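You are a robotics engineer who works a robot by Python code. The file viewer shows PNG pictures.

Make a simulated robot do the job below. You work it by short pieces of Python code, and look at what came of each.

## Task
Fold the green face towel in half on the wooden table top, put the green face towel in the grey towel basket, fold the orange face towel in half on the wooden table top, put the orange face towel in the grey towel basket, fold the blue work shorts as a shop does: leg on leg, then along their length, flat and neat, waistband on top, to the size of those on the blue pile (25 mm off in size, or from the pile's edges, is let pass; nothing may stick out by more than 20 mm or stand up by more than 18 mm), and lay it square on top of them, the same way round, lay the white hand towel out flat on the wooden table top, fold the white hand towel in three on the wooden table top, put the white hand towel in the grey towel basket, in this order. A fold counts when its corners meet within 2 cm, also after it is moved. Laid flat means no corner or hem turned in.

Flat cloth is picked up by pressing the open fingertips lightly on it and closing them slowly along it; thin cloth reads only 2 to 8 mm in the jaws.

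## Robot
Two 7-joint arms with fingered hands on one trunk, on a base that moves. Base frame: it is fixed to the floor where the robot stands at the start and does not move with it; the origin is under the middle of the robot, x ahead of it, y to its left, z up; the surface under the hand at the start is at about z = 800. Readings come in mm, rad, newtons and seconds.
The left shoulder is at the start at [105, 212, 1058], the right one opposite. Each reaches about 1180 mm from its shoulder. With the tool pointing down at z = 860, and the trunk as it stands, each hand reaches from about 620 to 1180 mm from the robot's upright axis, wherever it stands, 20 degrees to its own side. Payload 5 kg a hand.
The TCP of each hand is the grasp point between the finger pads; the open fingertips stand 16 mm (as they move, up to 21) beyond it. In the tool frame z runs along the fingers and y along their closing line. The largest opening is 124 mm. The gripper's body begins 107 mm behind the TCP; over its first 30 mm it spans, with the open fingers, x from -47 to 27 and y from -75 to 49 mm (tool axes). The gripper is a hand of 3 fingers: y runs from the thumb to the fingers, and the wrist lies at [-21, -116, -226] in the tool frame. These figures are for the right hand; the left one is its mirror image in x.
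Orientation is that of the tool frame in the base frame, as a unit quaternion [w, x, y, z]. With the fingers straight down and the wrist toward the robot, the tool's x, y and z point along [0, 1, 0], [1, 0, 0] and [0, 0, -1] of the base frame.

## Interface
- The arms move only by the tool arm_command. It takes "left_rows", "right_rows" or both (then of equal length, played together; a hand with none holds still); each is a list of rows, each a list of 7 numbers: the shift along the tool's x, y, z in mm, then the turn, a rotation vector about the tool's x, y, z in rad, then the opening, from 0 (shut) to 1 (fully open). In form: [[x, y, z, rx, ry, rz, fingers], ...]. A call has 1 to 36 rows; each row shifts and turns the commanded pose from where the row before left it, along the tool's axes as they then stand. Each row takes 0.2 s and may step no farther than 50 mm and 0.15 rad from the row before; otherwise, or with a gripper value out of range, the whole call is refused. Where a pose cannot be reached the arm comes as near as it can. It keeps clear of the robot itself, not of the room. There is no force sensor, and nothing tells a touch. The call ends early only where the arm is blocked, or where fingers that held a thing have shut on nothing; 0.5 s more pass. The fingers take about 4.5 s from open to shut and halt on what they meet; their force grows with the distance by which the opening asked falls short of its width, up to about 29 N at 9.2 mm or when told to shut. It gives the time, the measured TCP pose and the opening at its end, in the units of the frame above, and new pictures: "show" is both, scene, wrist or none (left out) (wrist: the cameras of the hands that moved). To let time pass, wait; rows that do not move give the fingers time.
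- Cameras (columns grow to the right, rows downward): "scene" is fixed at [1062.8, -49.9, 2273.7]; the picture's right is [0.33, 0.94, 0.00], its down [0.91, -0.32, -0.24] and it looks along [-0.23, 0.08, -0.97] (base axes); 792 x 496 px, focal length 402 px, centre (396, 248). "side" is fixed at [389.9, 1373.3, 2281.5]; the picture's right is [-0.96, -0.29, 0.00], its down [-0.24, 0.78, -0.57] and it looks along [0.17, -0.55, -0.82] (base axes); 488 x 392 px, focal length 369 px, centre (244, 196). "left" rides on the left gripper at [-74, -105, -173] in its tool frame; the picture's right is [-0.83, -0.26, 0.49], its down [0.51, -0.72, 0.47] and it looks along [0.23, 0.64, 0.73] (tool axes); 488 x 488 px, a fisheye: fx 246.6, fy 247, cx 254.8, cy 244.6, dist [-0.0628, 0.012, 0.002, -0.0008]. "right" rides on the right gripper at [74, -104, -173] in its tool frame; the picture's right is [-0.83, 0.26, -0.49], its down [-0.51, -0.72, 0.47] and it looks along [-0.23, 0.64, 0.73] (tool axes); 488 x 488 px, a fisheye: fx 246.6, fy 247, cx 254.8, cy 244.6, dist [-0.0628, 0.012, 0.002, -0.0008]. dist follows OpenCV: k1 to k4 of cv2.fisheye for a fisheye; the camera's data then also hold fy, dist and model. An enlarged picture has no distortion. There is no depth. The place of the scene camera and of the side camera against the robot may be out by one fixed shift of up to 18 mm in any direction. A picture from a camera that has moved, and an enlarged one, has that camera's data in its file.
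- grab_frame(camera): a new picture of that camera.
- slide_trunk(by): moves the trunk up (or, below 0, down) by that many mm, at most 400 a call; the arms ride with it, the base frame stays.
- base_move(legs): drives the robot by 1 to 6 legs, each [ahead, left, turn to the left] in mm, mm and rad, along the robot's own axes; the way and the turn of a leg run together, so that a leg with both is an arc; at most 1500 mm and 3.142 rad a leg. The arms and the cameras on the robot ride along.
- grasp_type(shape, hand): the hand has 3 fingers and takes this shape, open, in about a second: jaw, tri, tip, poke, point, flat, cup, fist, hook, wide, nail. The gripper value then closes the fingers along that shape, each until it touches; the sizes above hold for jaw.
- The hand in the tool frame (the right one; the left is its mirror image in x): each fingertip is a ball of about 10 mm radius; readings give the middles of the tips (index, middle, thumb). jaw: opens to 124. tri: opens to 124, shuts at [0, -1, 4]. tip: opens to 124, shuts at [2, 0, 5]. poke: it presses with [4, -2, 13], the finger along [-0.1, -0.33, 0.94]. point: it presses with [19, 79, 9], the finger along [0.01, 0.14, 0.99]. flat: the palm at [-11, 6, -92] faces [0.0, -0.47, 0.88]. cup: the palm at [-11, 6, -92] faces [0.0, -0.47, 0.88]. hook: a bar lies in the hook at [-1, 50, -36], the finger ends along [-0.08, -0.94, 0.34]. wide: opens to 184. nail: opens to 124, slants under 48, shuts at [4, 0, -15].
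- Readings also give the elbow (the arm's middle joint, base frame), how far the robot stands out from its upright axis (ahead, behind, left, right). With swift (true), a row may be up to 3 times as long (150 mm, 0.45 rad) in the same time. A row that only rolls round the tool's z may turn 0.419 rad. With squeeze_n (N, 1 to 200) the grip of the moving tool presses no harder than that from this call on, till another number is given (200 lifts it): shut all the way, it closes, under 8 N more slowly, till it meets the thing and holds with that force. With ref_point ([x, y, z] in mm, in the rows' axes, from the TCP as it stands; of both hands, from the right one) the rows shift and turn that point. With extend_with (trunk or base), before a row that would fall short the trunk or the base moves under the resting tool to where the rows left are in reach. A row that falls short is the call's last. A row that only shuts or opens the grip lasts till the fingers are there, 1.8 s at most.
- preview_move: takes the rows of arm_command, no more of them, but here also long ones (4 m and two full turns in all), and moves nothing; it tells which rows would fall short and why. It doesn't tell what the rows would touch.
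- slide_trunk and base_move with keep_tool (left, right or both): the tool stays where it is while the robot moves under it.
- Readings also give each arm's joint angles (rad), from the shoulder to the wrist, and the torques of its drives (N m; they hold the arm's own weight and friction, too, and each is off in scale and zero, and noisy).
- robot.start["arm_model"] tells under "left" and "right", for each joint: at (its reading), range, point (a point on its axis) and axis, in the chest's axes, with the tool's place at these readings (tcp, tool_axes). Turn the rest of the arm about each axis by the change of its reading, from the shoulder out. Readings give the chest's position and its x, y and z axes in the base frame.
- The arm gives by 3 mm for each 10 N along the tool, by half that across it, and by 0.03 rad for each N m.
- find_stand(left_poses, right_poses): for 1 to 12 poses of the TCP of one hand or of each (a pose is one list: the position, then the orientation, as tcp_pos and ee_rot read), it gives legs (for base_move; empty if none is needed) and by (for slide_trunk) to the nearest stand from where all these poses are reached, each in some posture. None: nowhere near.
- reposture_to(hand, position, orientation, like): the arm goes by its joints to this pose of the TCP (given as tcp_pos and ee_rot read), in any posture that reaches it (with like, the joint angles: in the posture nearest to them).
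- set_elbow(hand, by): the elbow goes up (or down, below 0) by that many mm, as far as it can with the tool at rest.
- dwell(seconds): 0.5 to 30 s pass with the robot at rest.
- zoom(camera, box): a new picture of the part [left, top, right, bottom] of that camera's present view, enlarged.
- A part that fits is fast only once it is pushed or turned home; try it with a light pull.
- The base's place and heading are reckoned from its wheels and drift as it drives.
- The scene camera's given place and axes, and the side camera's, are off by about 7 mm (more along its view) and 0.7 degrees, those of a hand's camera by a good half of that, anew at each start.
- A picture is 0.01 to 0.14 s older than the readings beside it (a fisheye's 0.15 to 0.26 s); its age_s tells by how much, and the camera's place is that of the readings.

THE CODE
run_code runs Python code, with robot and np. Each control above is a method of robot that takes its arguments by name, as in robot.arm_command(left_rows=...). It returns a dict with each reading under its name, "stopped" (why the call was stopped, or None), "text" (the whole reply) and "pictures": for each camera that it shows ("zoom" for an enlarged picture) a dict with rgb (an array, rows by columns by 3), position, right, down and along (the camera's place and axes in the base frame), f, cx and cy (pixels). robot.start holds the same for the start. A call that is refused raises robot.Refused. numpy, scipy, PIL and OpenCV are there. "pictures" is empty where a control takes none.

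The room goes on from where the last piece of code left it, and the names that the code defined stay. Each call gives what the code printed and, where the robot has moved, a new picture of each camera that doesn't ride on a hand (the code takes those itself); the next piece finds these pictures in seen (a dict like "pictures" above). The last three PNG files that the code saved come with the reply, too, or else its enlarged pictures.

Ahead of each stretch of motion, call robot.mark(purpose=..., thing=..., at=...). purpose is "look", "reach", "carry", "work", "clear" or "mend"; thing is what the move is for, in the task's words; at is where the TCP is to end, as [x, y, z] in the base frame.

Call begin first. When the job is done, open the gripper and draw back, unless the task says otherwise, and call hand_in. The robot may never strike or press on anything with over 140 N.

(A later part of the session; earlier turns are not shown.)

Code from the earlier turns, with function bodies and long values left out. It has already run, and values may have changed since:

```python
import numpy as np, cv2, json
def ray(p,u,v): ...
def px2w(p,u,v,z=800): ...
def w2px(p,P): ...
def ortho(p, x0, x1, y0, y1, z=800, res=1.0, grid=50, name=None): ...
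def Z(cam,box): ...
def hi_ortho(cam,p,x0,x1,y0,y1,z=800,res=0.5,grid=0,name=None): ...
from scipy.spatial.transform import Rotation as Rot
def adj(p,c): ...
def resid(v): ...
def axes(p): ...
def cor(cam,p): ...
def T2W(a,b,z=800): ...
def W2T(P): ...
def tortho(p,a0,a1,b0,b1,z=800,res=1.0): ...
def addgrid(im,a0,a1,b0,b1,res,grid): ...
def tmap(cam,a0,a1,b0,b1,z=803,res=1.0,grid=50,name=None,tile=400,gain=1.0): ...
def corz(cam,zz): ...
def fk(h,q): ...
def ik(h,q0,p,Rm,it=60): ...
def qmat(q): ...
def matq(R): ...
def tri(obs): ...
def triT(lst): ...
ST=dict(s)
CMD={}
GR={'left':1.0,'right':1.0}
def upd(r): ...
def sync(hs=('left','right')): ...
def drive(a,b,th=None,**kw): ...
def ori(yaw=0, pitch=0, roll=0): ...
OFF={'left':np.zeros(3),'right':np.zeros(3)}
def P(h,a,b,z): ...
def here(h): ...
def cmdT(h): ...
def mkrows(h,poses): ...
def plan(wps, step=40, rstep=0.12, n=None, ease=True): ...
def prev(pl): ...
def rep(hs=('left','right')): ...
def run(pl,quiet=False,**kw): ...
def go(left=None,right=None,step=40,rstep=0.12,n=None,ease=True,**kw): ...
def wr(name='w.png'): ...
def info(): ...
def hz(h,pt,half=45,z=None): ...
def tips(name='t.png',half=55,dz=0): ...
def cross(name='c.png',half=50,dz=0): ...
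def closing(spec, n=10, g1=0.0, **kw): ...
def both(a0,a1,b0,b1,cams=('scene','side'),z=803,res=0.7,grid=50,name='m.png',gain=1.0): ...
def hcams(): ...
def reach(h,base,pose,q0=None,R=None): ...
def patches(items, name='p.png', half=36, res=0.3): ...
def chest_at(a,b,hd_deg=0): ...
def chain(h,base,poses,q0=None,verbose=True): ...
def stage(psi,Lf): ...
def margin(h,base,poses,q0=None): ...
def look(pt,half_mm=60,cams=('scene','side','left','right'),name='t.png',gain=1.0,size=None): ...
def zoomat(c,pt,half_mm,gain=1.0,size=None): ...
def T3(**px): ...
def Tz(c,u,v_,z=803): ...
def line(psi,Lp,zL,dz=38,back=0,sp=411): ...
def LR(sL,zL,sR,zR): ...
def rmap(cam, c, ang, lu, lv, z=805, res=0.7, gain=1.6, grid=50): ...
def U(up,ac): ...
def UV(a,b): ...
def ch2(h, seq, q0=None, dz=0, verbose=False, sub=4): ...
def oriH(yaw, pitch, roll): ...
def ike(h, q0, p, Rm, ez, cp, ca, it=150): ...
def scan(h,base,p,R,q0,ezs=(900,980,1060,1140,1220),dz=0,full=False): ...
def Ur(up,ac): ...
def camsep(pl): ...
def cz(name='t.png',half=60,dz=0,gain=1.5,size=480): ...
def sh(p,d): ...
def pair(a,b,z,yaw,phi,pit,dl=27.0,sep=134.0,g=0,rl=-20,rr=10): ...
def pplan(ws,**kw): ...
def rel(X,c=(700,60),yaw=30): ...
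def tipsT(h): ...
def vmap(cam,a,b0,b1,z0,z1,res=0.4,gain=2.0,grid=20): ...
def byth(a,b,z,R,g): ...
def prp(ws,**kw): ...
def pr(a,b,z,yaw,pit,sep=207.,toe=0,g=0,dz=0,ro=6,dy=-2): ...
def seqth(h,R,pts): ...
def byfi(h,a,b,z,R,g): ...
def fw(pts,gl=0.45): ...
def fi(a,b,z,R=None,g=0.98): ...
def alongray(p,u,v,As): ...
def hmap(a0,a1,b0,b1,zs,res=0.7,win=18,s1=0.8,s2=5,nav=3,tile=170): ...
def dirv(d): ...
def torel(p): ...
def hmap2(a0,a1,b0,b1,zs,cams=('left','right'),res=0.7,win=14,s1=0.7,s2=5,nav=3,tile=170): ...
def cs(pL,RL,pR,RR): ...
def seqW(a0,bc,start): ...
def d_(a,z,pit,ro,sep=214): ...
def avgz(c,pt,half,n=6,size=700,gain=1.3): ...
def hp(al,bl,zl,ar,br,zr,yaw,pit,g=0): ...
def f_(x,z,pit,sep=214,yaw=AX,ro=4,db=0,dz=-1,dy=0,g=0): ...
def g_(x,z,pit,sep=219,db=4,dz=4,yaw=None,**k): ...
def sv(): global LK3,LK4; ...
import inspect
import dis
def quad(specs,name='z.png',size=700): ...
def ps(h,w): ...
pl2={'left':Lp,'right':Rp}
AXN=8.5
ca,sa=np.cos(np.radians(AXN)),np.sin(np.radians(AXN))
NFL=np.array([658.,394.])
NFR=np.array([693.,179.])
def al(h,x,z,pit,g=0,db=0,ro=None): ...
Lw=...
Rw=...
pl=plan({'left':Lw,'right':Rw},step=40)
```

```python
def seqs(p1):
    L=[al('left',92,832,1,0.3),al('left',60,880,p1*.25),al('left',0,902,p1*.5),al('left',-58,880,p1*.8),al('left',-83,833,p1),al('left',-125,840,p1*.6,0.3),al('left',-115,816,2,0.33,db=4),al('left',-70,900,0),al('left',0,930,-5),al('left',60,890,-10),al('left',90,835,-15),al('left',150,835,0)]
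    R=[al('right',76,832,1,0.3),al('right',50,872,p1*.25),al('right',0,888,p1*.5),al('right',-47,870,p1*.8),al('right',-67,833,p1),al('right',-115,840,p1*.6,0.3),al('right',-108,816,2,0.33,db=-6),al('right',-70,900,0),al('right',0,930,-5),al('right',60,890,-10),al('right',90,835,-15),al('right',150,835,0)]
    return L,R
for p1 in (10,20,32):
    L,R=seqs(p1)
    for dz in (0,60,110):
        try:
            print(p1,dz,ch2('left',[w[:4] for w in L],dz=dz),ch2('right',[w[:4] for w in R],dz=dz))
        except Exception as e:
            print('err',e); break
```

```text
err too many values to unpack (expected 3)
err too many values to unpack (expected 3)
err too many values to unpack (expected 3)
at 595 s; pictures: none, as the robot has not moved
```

```python
import io,contextlib
s=io.StringIO()
with contextlib.redirect_stdout(s): dis.dis(ch2)
print('\n'.join(' '.join(l.split()[-2:]) for l in s.getvalue().splitlines() if l.strip())[:5000].replace('\n',' | '))
```

```text
RESUME 0 | 0 (np) | + NULL|self) | 2 (q0) | (to L1) | 4 (ST) | 0 (h) | ('_joint angles') | 0 (+) | BINARY_SUBSCR | (to L2) | 2 (q0) | CALL 1 | 6 (q) | 0 (np) | + NULL|self) | 6 (AM) | 0 (h) | BINARY_SUBSCR | 2 ('range') | BINARY_SUBSCR | CALL 1 | 7 (rg) | 3 (9) | 8 (w) | 0 (None) | 9 (prevs) | 1 (seq) | GET_ITER | EXTENDED_ARG 2 | (to L15) | UNPACK_SEQUENCE 3 | (base, p) | 12 (R) | 9 (prevs) | (to L4) | (base, p) | 12 (R) | BUILD_TUPLE 3 | BUILD_LIST 1 | (to L9) | 0 (np) | + NULL|self) | 4 (0) | 5 (1) | 5 (sub) | 5 (1) | 0 (+) | CALL 3 | 5 (1) | 0 (None) | BINARY_SLICE | GET_ITER | 13 (s) | SWAP 2 | BUILD_LIST 0 | SWAP 2 | GET_ITER | (to L7) | 13 (s) | + NULL) | 0 (np) | + NULL|self) | 9 (prevs) | 4 (0) | BINARY_SUBSCR | CALL 1 | 5 (1) | 13 (s) | 10 (-) | 5 (*) | 0 (np) | + NULL|self) | 10 (base)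 | CALL 1 | 13 (s) | 5 (*) | 0 (+) | CALL 1 | 0 (np) | + NULL|self) | 9 (prevs) | 5 (1) | BINARY_SUBSCR | CALL 1 | 5 (1) | 13 (s) | 10 (-) | 5 (*) | 0 (np) | + NULL|self) | 11 (p) | CALL 1 | 13 (s) | 5 (*) | 0 (+) | + NULL) | 4 (0) | 5 (1) | BUILD_LIST 2 | 14 (Rot) | + NULL|self) | 9 (prevs) | 6 (2) | BINARY_SUBSCR | 12 (R) | BUILD_LIST 2 | CALL 1 | CALL 2 | PUSH_NULL | 13 (s) | CALL 1 | + NULL|self) | CALL 0 | BUILD_TUPLE 3 | LIST_APPEND 2 | (to L6) | L7: END_FOR | POP_TOP | SWAP 2 | 13 (s) | 14 (steps) | 14 (steps) | GET_ITER | (to L13) | UNPACK_SEQUENCE 3 | 15 (bs) | 16 (pp) | 17 (RR) | + NULL) | 15 (bs) | CALL_FUNCTION_EX 0 | UNPACK_SEQUENCE 2 | 18 (cp) | 19 (ca) | 18 (cp) | 4 (0) | 4 (0) | 3 (dz) | BUILD_LIST 3 | 0 (+) | 18 (cp) | + NULL) | (h, q) | 19 (ca) | 24 (T) | + NULL) | 16 (pp) | CALL_FUNCTION_EX 0 | 18 (cp) | 10 (-) | 4 (@) | 19 (ca) | 24 (T) | 17 (RR) | 4 (@) | 7 (60) | CALL 5 | UNPACK_SEQUENCE 2 | 6 (q) | 20 (e) | 0 (np) | + NULL|self) | (q, rg) | 0 (None) | 0 (None) | BUILD_SLICE 2 | 4 (0) | BUILD_TUPLE 2 | BINARY_SUBSCR | 10 (-) | 7 (rg) | 0 (None) | 0 (None) | BUILD_SLICE 2 | 5 (1) | BUILD_TUPLE 2 | BINARY_SUBSCR | 6 (q) | 10 (-) | CALL 2 | 21 (m) | + NULL) | 8 (w) | 20 (e) | 6 (2) | 18 (bool(<)) | (to L11) | 21 (m) | + NULL|self) | CALL 0 | (to L12) | 20 (e) | UNARY_NEGATIVE | 8 (500) | 11 (/) | CALL 2 | 8 (w) | (to L10) | L13: END_FOR | POP_TOP | 4 (verbose) | TO_BOOL | (to L14) | + NULL) | (' ') | 0 (h) | 0 (np) | + NULL|self) | 10 (base) | CALL 1 | 0 (np) | + NULL|self) | 16 (pp) | CALL 1 | %.2f j%d') | 20 (e) | 21 (m) | + NULL|self) | CALL 0 | 21 (m) | + NULL|self) | CALL 0 | 5 (1) | 0 (+) | BUILD_TUPLE 3 | 6 (%) | 6 (q) | + NULL|self) | 6 (2) | CALL 1 | + NULL) | 19 (ca) | + NULL) | (h, q) | CALL 2 | 6 (2) | BINARY_SUBSCR | 11 (3) | BINARY_SUBSCR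 | 4 (@) | 18 (cp) | 0 (+) | CALL 1 | + NULL|self) | CALL 0 | CALL 7 | POP_TOP | (base, p) | 12 (R) | BUILD_TUPLE 3 | 9 (prevs) | EXTENDED_ARG 2 | (to L3) | L15: END_FOR | POP_TOP | (w, q) | BUILD_TUPLE 2 | RETURN_VALUE | SWAP 2 | POP_TOP | SWAP 2 | 13 (s) | RERAISE 0 | ExceptionTable: | L16 [3]
at 595 s; pictures: none, as the robot has not moved
```

```python
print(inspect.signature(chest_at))
def chk(L,R,base,dz=0,verbose=False):
    return [round(ch2(h,[(base,w[:3],w[3]) for w in S],dz=dz,verbose=verbose)[0],2) for h,S in (('left',L),('right',R))]
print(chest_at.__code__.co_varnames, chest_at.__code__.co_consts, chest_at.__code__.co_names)
B0=(-41.3,70.1,-0.2)
try:
    for p1 in (10,20,32):
        L,R=seqs(p1)
        for base,dz in ((B0,0),(B0,60),(B0,110),((-130,70,0),0),((-130,110,0),0)):
            print(p1,base,dz,chk(L,R,base,dz))
except Exception as e: print(e)
```

```text
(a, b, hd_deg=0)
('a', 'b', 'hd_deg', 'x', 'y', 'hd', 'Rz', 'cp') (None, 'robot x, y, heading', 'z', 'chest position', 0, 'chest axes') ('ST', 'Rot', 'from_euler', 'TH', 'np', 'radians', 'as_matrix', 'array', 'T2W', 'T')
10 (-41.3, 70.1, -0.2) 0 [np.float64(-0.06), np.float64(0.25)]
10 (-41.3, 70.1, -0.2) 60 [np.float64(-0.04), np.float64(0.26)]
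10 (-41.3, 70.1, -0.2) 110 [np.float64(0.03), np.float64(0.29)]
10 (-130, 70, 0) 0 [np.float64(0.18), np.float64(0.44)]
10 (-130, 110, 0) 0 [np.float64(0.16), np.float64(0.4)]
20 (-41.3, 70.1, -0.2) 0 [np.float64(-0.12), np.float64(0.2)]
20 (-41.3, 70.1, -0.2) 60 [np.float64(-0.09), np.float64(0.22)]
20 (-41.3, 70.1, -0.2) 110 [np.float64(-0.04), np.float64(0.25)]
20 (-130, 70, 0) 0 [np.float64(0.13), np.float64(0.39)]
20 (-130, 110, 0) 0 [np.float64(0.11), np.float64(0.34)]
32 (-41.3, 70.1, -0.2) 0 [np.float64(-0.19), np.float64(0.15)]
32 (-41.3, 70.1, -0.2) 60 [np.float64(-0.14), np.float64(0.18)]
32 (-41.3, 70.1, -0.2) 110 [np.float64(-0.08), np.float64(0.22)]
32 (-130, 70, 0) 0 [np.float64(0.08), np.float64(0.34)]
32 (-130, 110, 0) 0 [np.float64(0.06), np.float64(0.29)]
at 595 s; pictures: none, as the robot has not moved
```

```python
L,R=seqs(32)
print(chk(L,R,(-160,70,0)),chk(L,R,(-180,70,0)))
def dd(f):
    s=io.StringIO()
    with contextlib.redirect_stdout(s): dis.dis(f)
    print(' '.join(l.split('(',1)[1].rstrip(')') for l in s.getvalue().splitlines() if '(' in l)[:1800])
dd(patches); dd(drive)
it=[]
for h in ('left','right'):
    t=tipsT(h)
    for i in range(3):
        for c in ('scene','side'):
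            it.append((c,*t[i]))
try:
    patches(it)
except Exception as e: print('err',e)
```

```text
[np.float64(0.15), np.float64(0.41)] [np.float64(0.2), np.float64(0.45)]
ims items to L4 cam, a b, z OFF get + NULL|self cam np zeros + NULL|self 3 (1, 1, 0.5 * o tmap + NULL cam, a o 0 - half - a, o 0 - half + b, o 1 - half - b, o 1 - half + z, o 2 - res 0 ('z', 'res', 'grid' im int + NULL 2 half * res / n, im None n None n copy + NULL|self im, im copy + NULL|self ov range + NULL -3 4 to L3 k int + NULL round + NULL n 2 / k 10 * res / + c cv2 line + NULL|self ov, c 0 c, n (255, 255, 255 1 cv2 line + NULL|self ov 0 c n, c (255, 255, 255 1 to L2 cv2 addWeighted + NULL|self ov 0.3 im 0.7 0 im cv2 drawMarker + NULL|self im, n 2 // n 2 // (255, 0, 0 cv2 MARKER_CROSS 10 1 cv2 putText + NULL|self im '%s %d %d' cam, a b % (2, 12 cv2 FONT_HERSHEY_SIMPLEX 0.42 (255, 0, 0 1 ims append + NULL|self im to L1 len + NULL ims 5 bool(> to L6 len + NULL ims 4 % to L6 ims append + NULL|self np zeros_like + NULL|self ims 0 len + NULL ims 5 bool(> to L6 len + NULL ims 4 % to L6 to L5 Image fromarray + NULL|self len + NULL ims 5 bool(<= to L7 np hstack + NULL|self ims to L12 np vstack + NULL|self range + NULL 0 len + NULL ims 4 i to L10 i np hstack + NULL|self ims, i i 4 + to L9 i save + NULL|self name None i
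ST 'robot x, y, heading' x, y hd, th to L1 TH to L2 th th T2W + NULL a, b None 2 x, y - d np cos + NULL|self hd np sin + NULL|self hd sn, c np array + NULL|self c, d 0 * sn, d 1 * + sn d 0 * c, d 1 * + d, th hd - t abs + NULL t 0.0001 bool(> to L3 np array + NULL|self np sin + NULL|self t t / 1 np cos + NULL|self t - t / 1 np cos + NULL|self t - t / np sin + NULL|self t t / V np linalg solve + NULL|self V, d d upd + NULL robot base_move ( 'legs' float + NULL d 0 float + NULL d 1 float + NULL t kw r sync + NULL ST 'robot x, y, heading' x, y hd print + NULL 'base' W2T + NULL x, y 0 None 2 np degrees + NULL|self hd TH - r 'stopped' r
at 595 s; pictures: p.png
```

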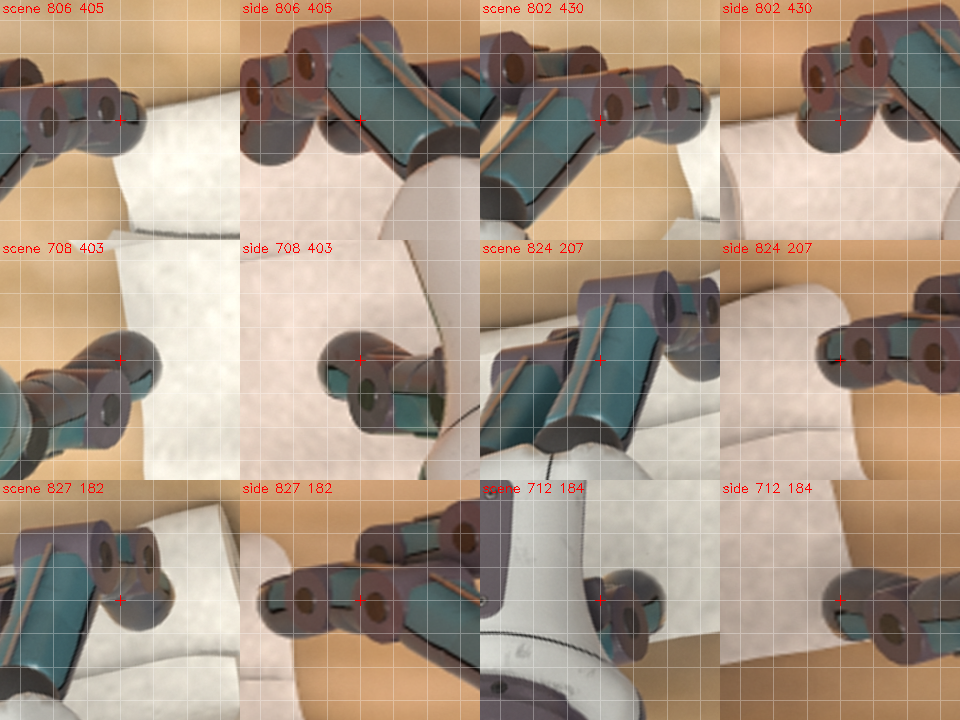

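```python
robot.mark(purpose='mend',thing='white hand towel',at=T2W(750,408,867).tolist())
drive(-160,70.1,keep_tool='both')
info()
def cal():
    it=[]
    for h in ('left','right'):
        t=tipsT(h)
        for i in range(3):
            for c in ('scene','side'):
                it.append((c,*t[i]))
    patches(it)
cal()
print(tipsT('left'),tipsT('right'))
```

```text
base [-159.27   67.99] 0.23980431051627066 None
left dz 0.0 at [754.9  411.69 867.7 ] w 76.2 tips [[-9.2, 48.5, 5.6], [16.0, 47.8, 3.9], [0.1, -49.0, 2.9]] tau [38.22, 8.33, 18.74, -6.95, -0.62, 1.48]
right dz 0.0 at [768.58 193.49 870.2 ] w 93.7 tips [[9.2, 56.4, 4.7], [-15.4, 56.3, 5.1], [0.3, -57.1, 3.9]] tau [49.32, 0.3, 16.99, -1.34, -1.12, 0.79]
[[804.3 408.3 863.3]
 [800.4 433.3 863.7]
 [706.3 405.5 864.1]] [[823.6 209.4 866.9]
 [826.4 185.  865.6]
 [711.9 187.3 865.2]]
at 598 s; pictures: scene, side, p.png
```

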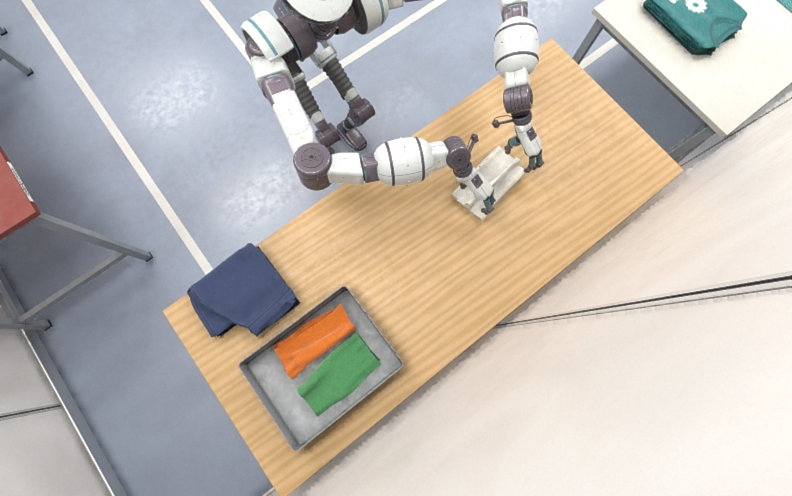

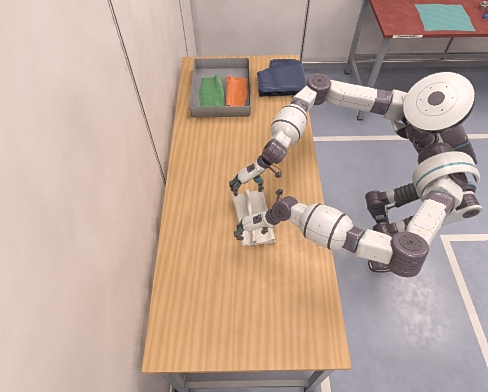

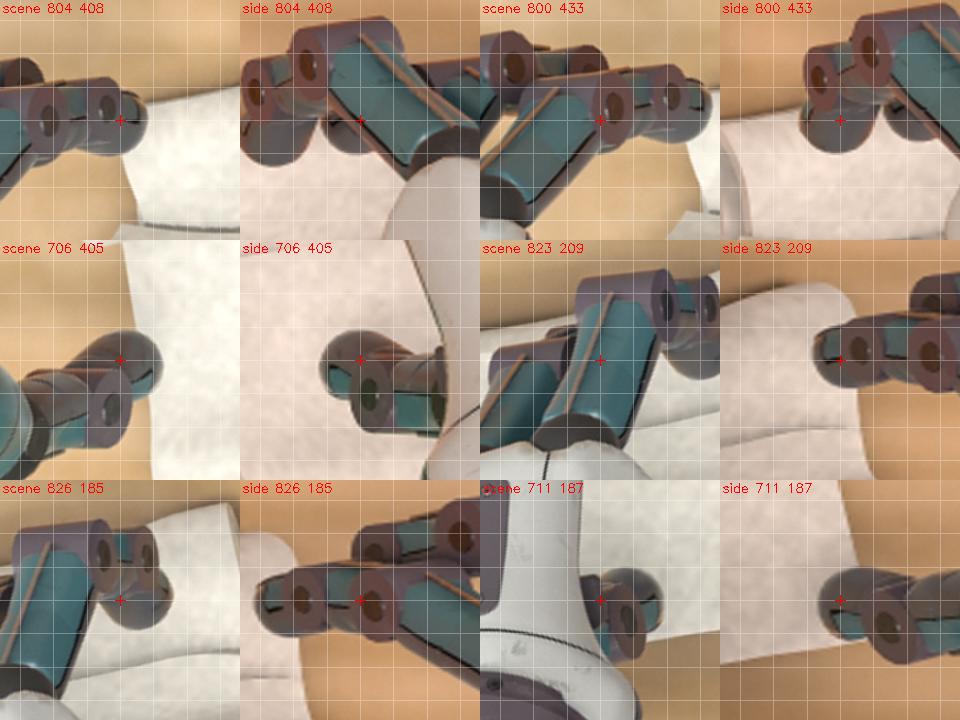

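```python
OFF['right']=OFF['right']+np.array([0,-5.,0])
RL=ori(AXN,1,-4); RR=ori(AXN,1,3)
Lw=[(752,410,858,RL,0.42),(749,409,832.5,RL,0.29)]
Rw=[(770,189,862,RR,0.46),(770.5,189,833,RR,0.31)]
pl=plan({'left':Lw,'right':Rw},n=11)
print(len(pl['left']),min(camsep(pl)),[round(float(p[2]),2) for p in pl['right']])
robot.mark(purpose='mend',thing='white hand towel',at=T2W(744,408,832).tolist())
run(pl)
print(tipsT('left'),tipsT('right'))
quad([('side',(750,432,820),45,1.0),('scene',(750,415,820),50,0.9),('scene',(772,170,820),45,0.9),('side',(772,190,820),55,1.0)])
```

```text
11 94 [0.71, 0.6, 0.5, 0.45, 0.42, 0.4, 0.38, 0.36, 0.33, 0.32, 0.31]
t 600.6
left at [748.81 408.98 832.8 ] cmd [749.  409.  832.5] w 33.6 q [-0.57  2.23  1.07  1.65  1.22 -0.88  1.08]
right at [770.29 188.59 832.9 ] cmd [770.5 189.  833. ] w 38.9 q [ 2.28  0.34 -1.65  1.44  1.07 -1.13  1.11]
[[776.3 404.6 828.8]
 [774.5 428.2 827.1]
 [722.3 404.3 829.1]] [[797.8 200.9 828.4]
 [801.2 178.5 827.3]
 [740.7 184.9 829.3]]
at 601 s; pictures: scene, side, z.png
```

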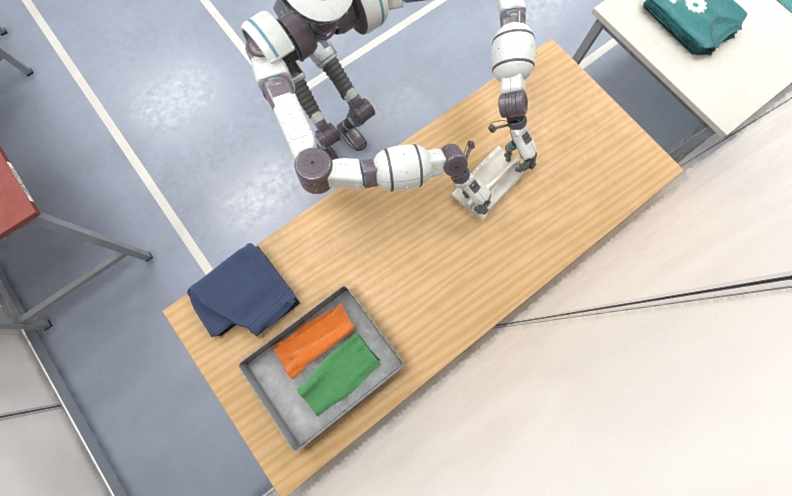

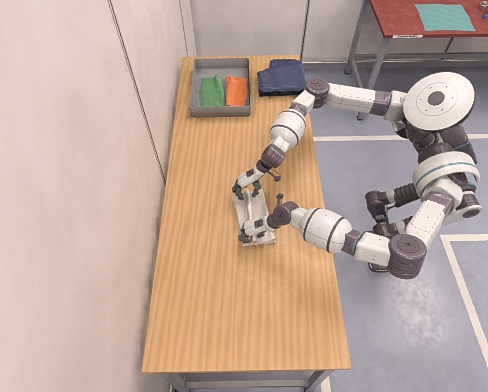

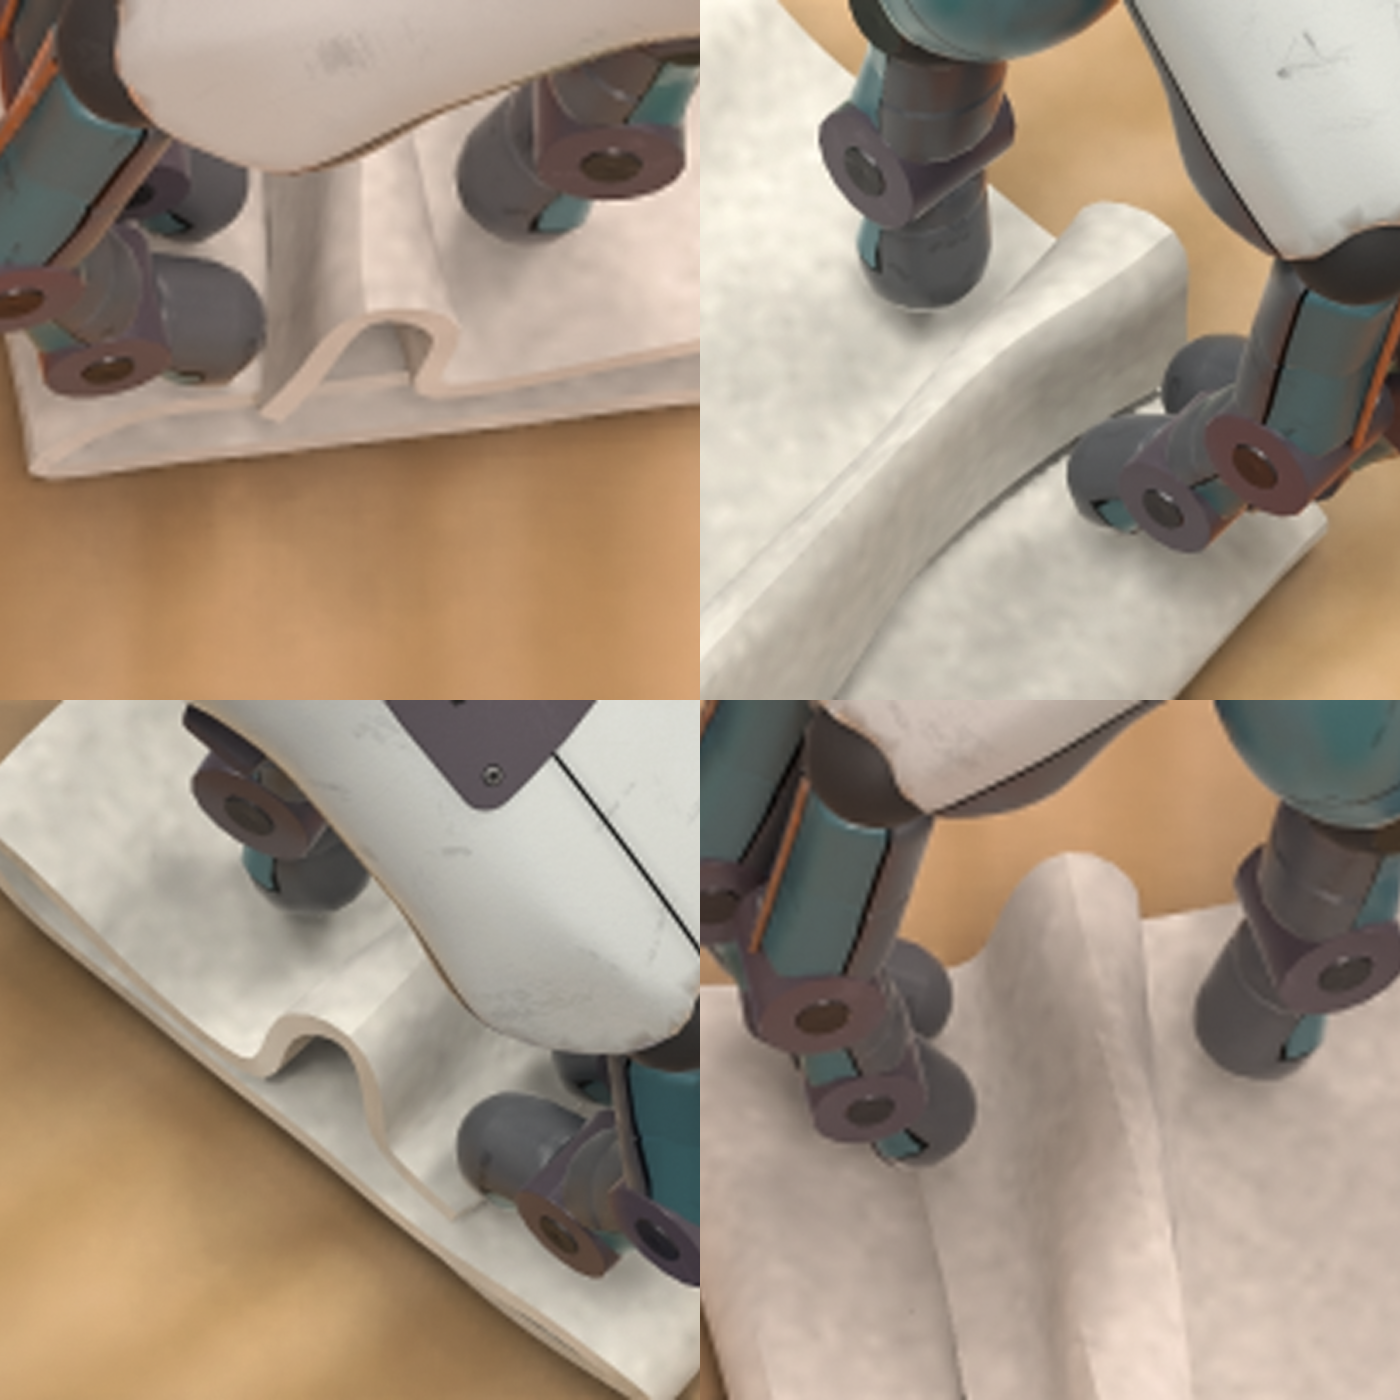

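```python
closing({'left':(744.5,413,832),'right':(765,185,831.5)},n=9,squeeze_n=12)
print(tipsT('left'),tipsT('right'))
quad([('side',(750,432,820),45,1.0),('scene',(750,415,820),50,0.9),('scene',(772,170,820),45,0.9),('side',(772,190,820),55,1.0)])
wr()
```

```text
t 604.9
left at [744.48 412.22 832.5 ] cmd [744.5 413.  832. ] w 6.7 q [-0.57  2.22  1.07  1.66  1.21 -0.88  1.08]
right at [764.96 184.6  832.  ] cmd [765.  185.  831.5] w 7.4 q [ 2.29  0.35 -1.66  1.46  1.07 -1.12  1.13]
[[757.  405.9 827.6]
 [754.9 427.6 828.3]
 [732.4 409.9 828.9]] [[776.1 194.7 827.8]
 [780.  170.9 827.3]
 [753.8 184.4 828.5]]
at 605 s; pictures: scene, side, z.png, w.png
```

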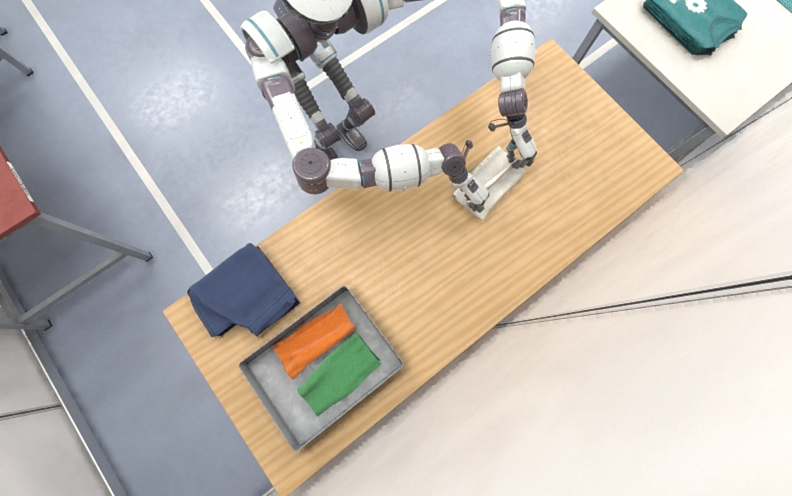

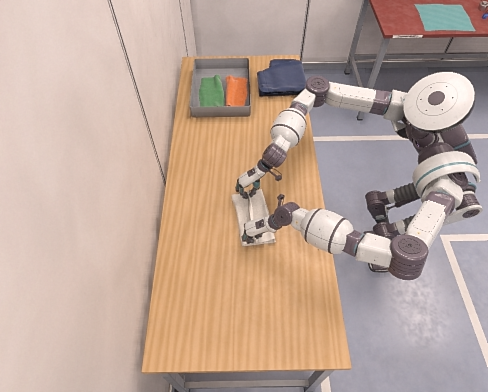

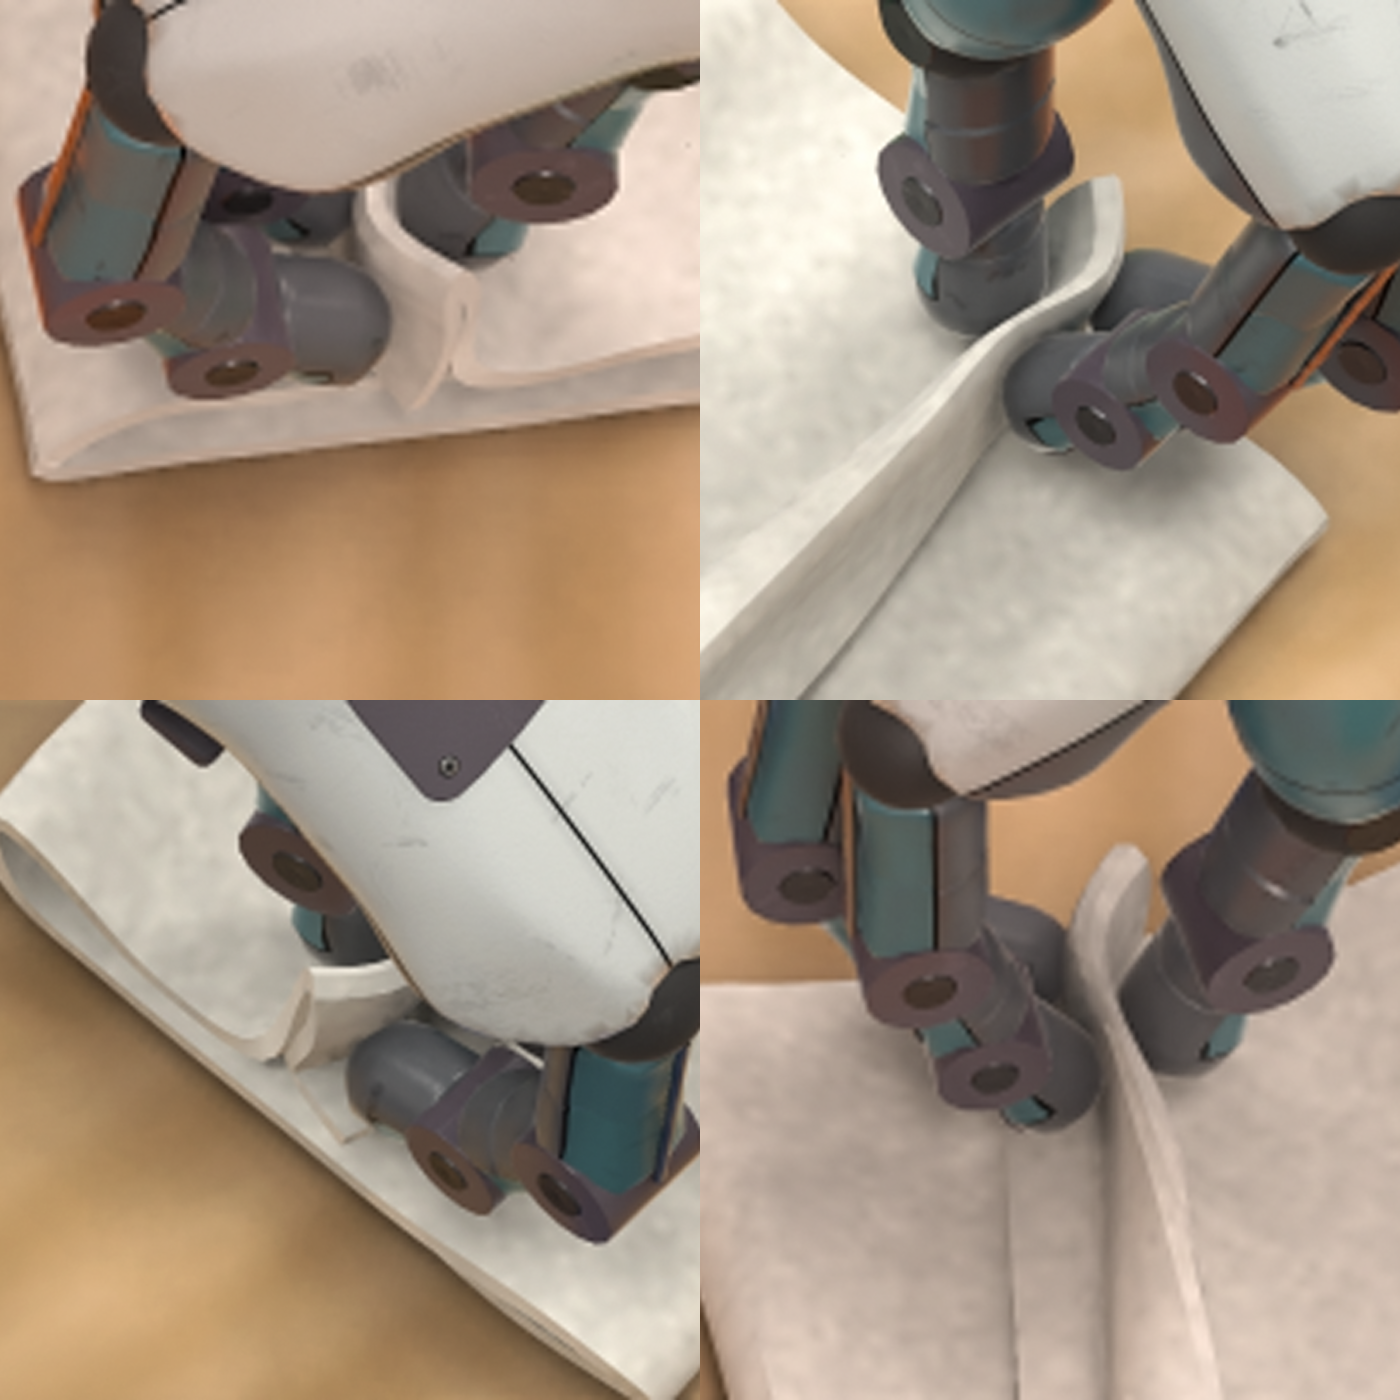

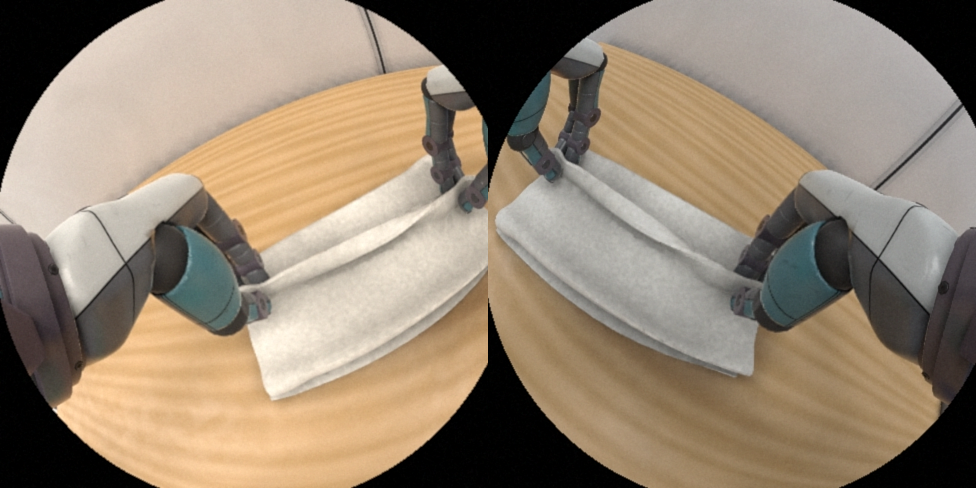

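```python
def arc(h,r,ang,pit,db,zc=813,g=0,ro=None):
    return al(h,r*np.cos(np.radians(ang)),zc+4+r*np.sin(np.radians(ang)),pit,g,db,ro)
Lw=[arc('left',88,35,4,6),arc('left',88,65,10,6),arc('left',88,95,17,6),arc('left',88,125,25,6),arc('left',86,155,31,6),al('left',-83,828,34,0,6)]
Rw=[arc('right',73,35,4,-4.7,ro=3),arc('right',73,65,10,-4.7,ro=3),arc('right',73,95,17,-4.7,ro=3),arc('right',73,125,25,-4.7,ro=3),arc('right',71,155,31,-4.7,ro=3),al('right',-68,829,34,0,-4.7,ro=3)]
pl=plan({'left':Lw,'right':Rw},step=20)
print(len(pl['left']),min(camsep(pl))); prev(pl)
robot.mark(purpose='mend',thing='white hand towel',at=T2W(*Lw[-1][:3]).tolist())
run(pl)
print(tipsT('left'),tipsT('right'))
both(480,880,110,480,z=806,res=0.5,gain=0.8,grid=20)
quad([('side',(620,420,820),100,1.0),('scene',(660,150,820),100,0.9)])
```

```text
16 105
16 rows: every row is in reach
left fingertips at the last pose, as now bent (base frame): [[440.0, 513.0, 830.0], [431.0, 534.0, 830.0], [419.0, 511.0, 819.0]]
right fingertips at the last pose, as now bent (base frame): [[552.0, 328.0, 837.0], [563.0, 307.0, 837.0], [537.0, 313.0, 825.0]]
t 608.6
left at [574.44 387.4  828.  ] cmd [575.02 387.67 828.  ] w 5.3 q [-0.67  1.88  1.    2.37  0.03 -1.13  1.81]
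right at [625.49 163.74 829.  ] cmd [626.44 164.3  829.  ] w 5.6 q [ 2.2   0.55 -1.77  2.13  0.17 -1.36  1.73]
[[587.4 379.7 830.3]
 [583.5 404.8 830.5]
 [566.5 384.1 819.2]] [[637.1 174.9 832. ]
 [641.6 151.4 831.2]
 [618.8 163.9 820.8]]
at 609 s; pictures: scene, side, m.png, z.png
```

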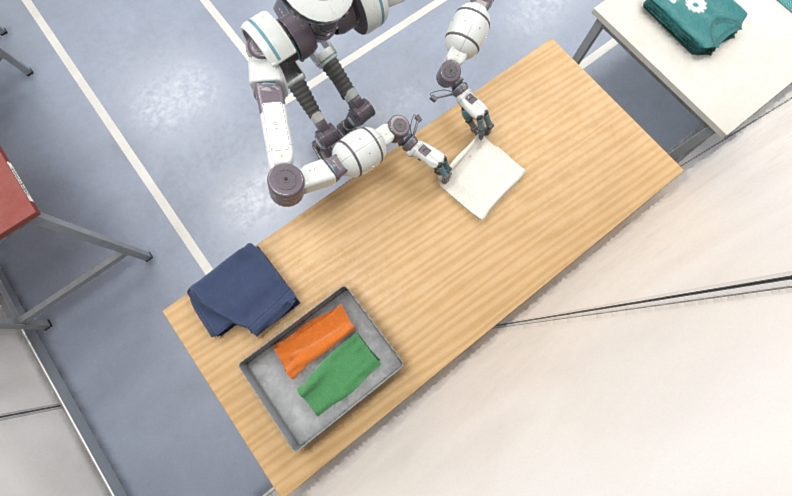

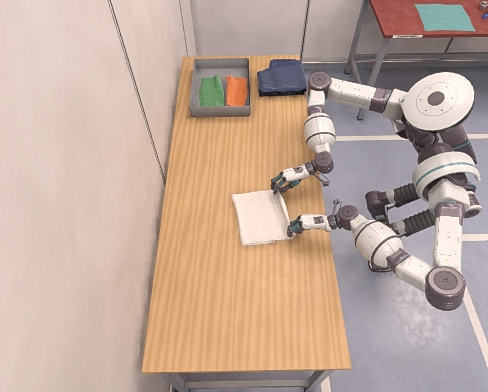

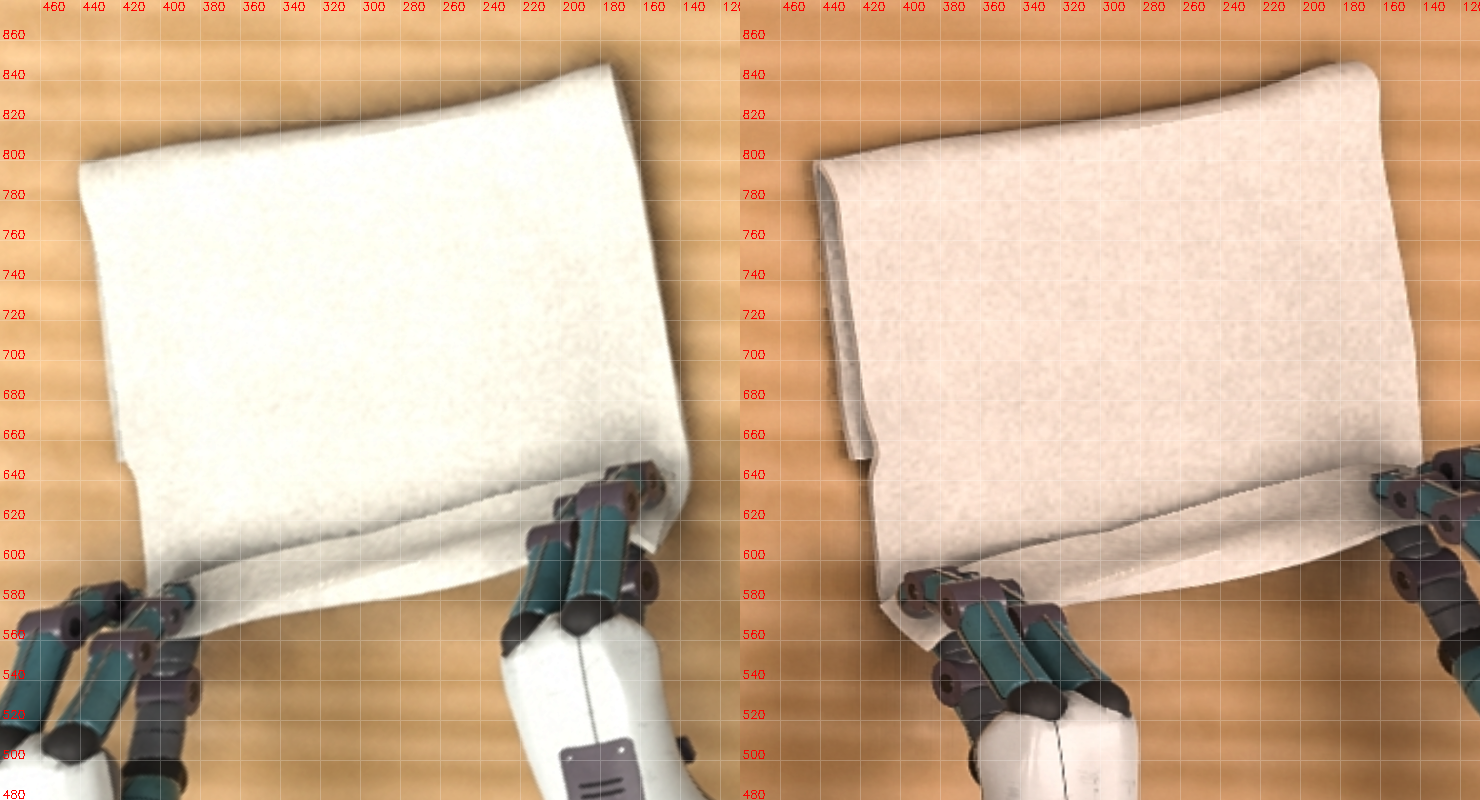

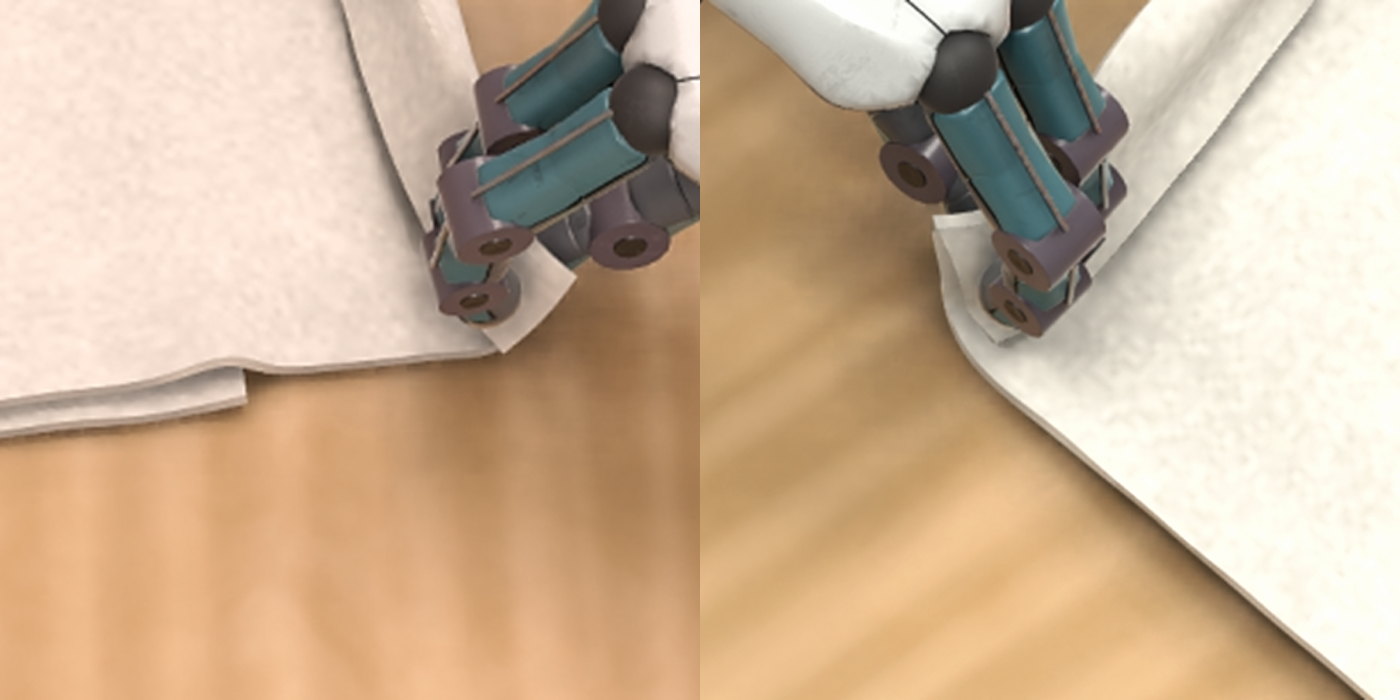

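```python
Lw=[al('left',-86,832,34,0.10,6),al('left',-90,842,32,0.22,6),al('left',-98,866,24,0.33,6),al('left',-112,890,12,0.33,6)]
Rw=[al('right',-71,833,34,0.10,-4.7,ro=3),al('right',-75,843,32,0.22,-4.7,ro=3),al('right',-84,867,24,0.33,-4.7,ro=3),al('right',-100,892,12,0.33,-4.7,ro=3)]
pl=plan({'left':Lw,'right':Rw},n=12)
print([round(float(p[2]),2) for p in pl['left']],[round(p[0][2]) for p in pl['left']])
# even pacing for the opening: 3 rows per waypoint
def lin(h,ws,ns):
    from scipy.spatial.transform import Slerp
    p0,R0=CMD[h]; g0=GR[h]; out=[]
    for w,n in zip(ws,ns):
        p1=P(h,*w[:3]); R1=w[3]; g1=w[4]
        sl=Slerp([0,1],Rot.from_matrix([R0,R1]))
        for i in range(1,n+1):
            s=i/n; out.append((p0*(1-s)+p1*s,sl(s).as_matrix(),g0*(1-s)+g1*s))
        p0,R0,g0=p1,R1,g1
    return out
pl={'left':lin('left',Lw,[3,3,3,3]),'right':lin('right',Rw,[3,3,3,3])}
robot.mark(purpose='mend',thing='white hand towel',at=T2W(*Lw[-1][:3]).tolist())
run(pl)
both(480,880,110,480,z=806,res=0.5,gain=0.75,grid=20)
quad([('side',(580,410,820),70,1.0),('scene',(620,150,820),70,0.9)])
wr()
```

```text
[0.11, 0.23, 0.25, 0.28, 0.31, 0.33, 0.33, 0.33, 0.33, 0.33, 0.33, 0.33] [833, 843, 851, 857, 863, 868, 873, 878, 882, 886, 889, 890]
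t 611.6
left at [546.49 383.77 890.3 ] cmd [546.34 383.38 890.  ] w 39.9 q [-0.42  1.88  1.09  2.32  0.84 -1.14  1.41]
right at [594.35 159.64 892.4 ] cmd [594.79 159.57 892.  ] w 38.6 q [ 2.36  0.56 -1.64  2.08  0.82 -1.35  1.51]
at 612 s; pictures: scene, side, m.png, z.png, w.png
```

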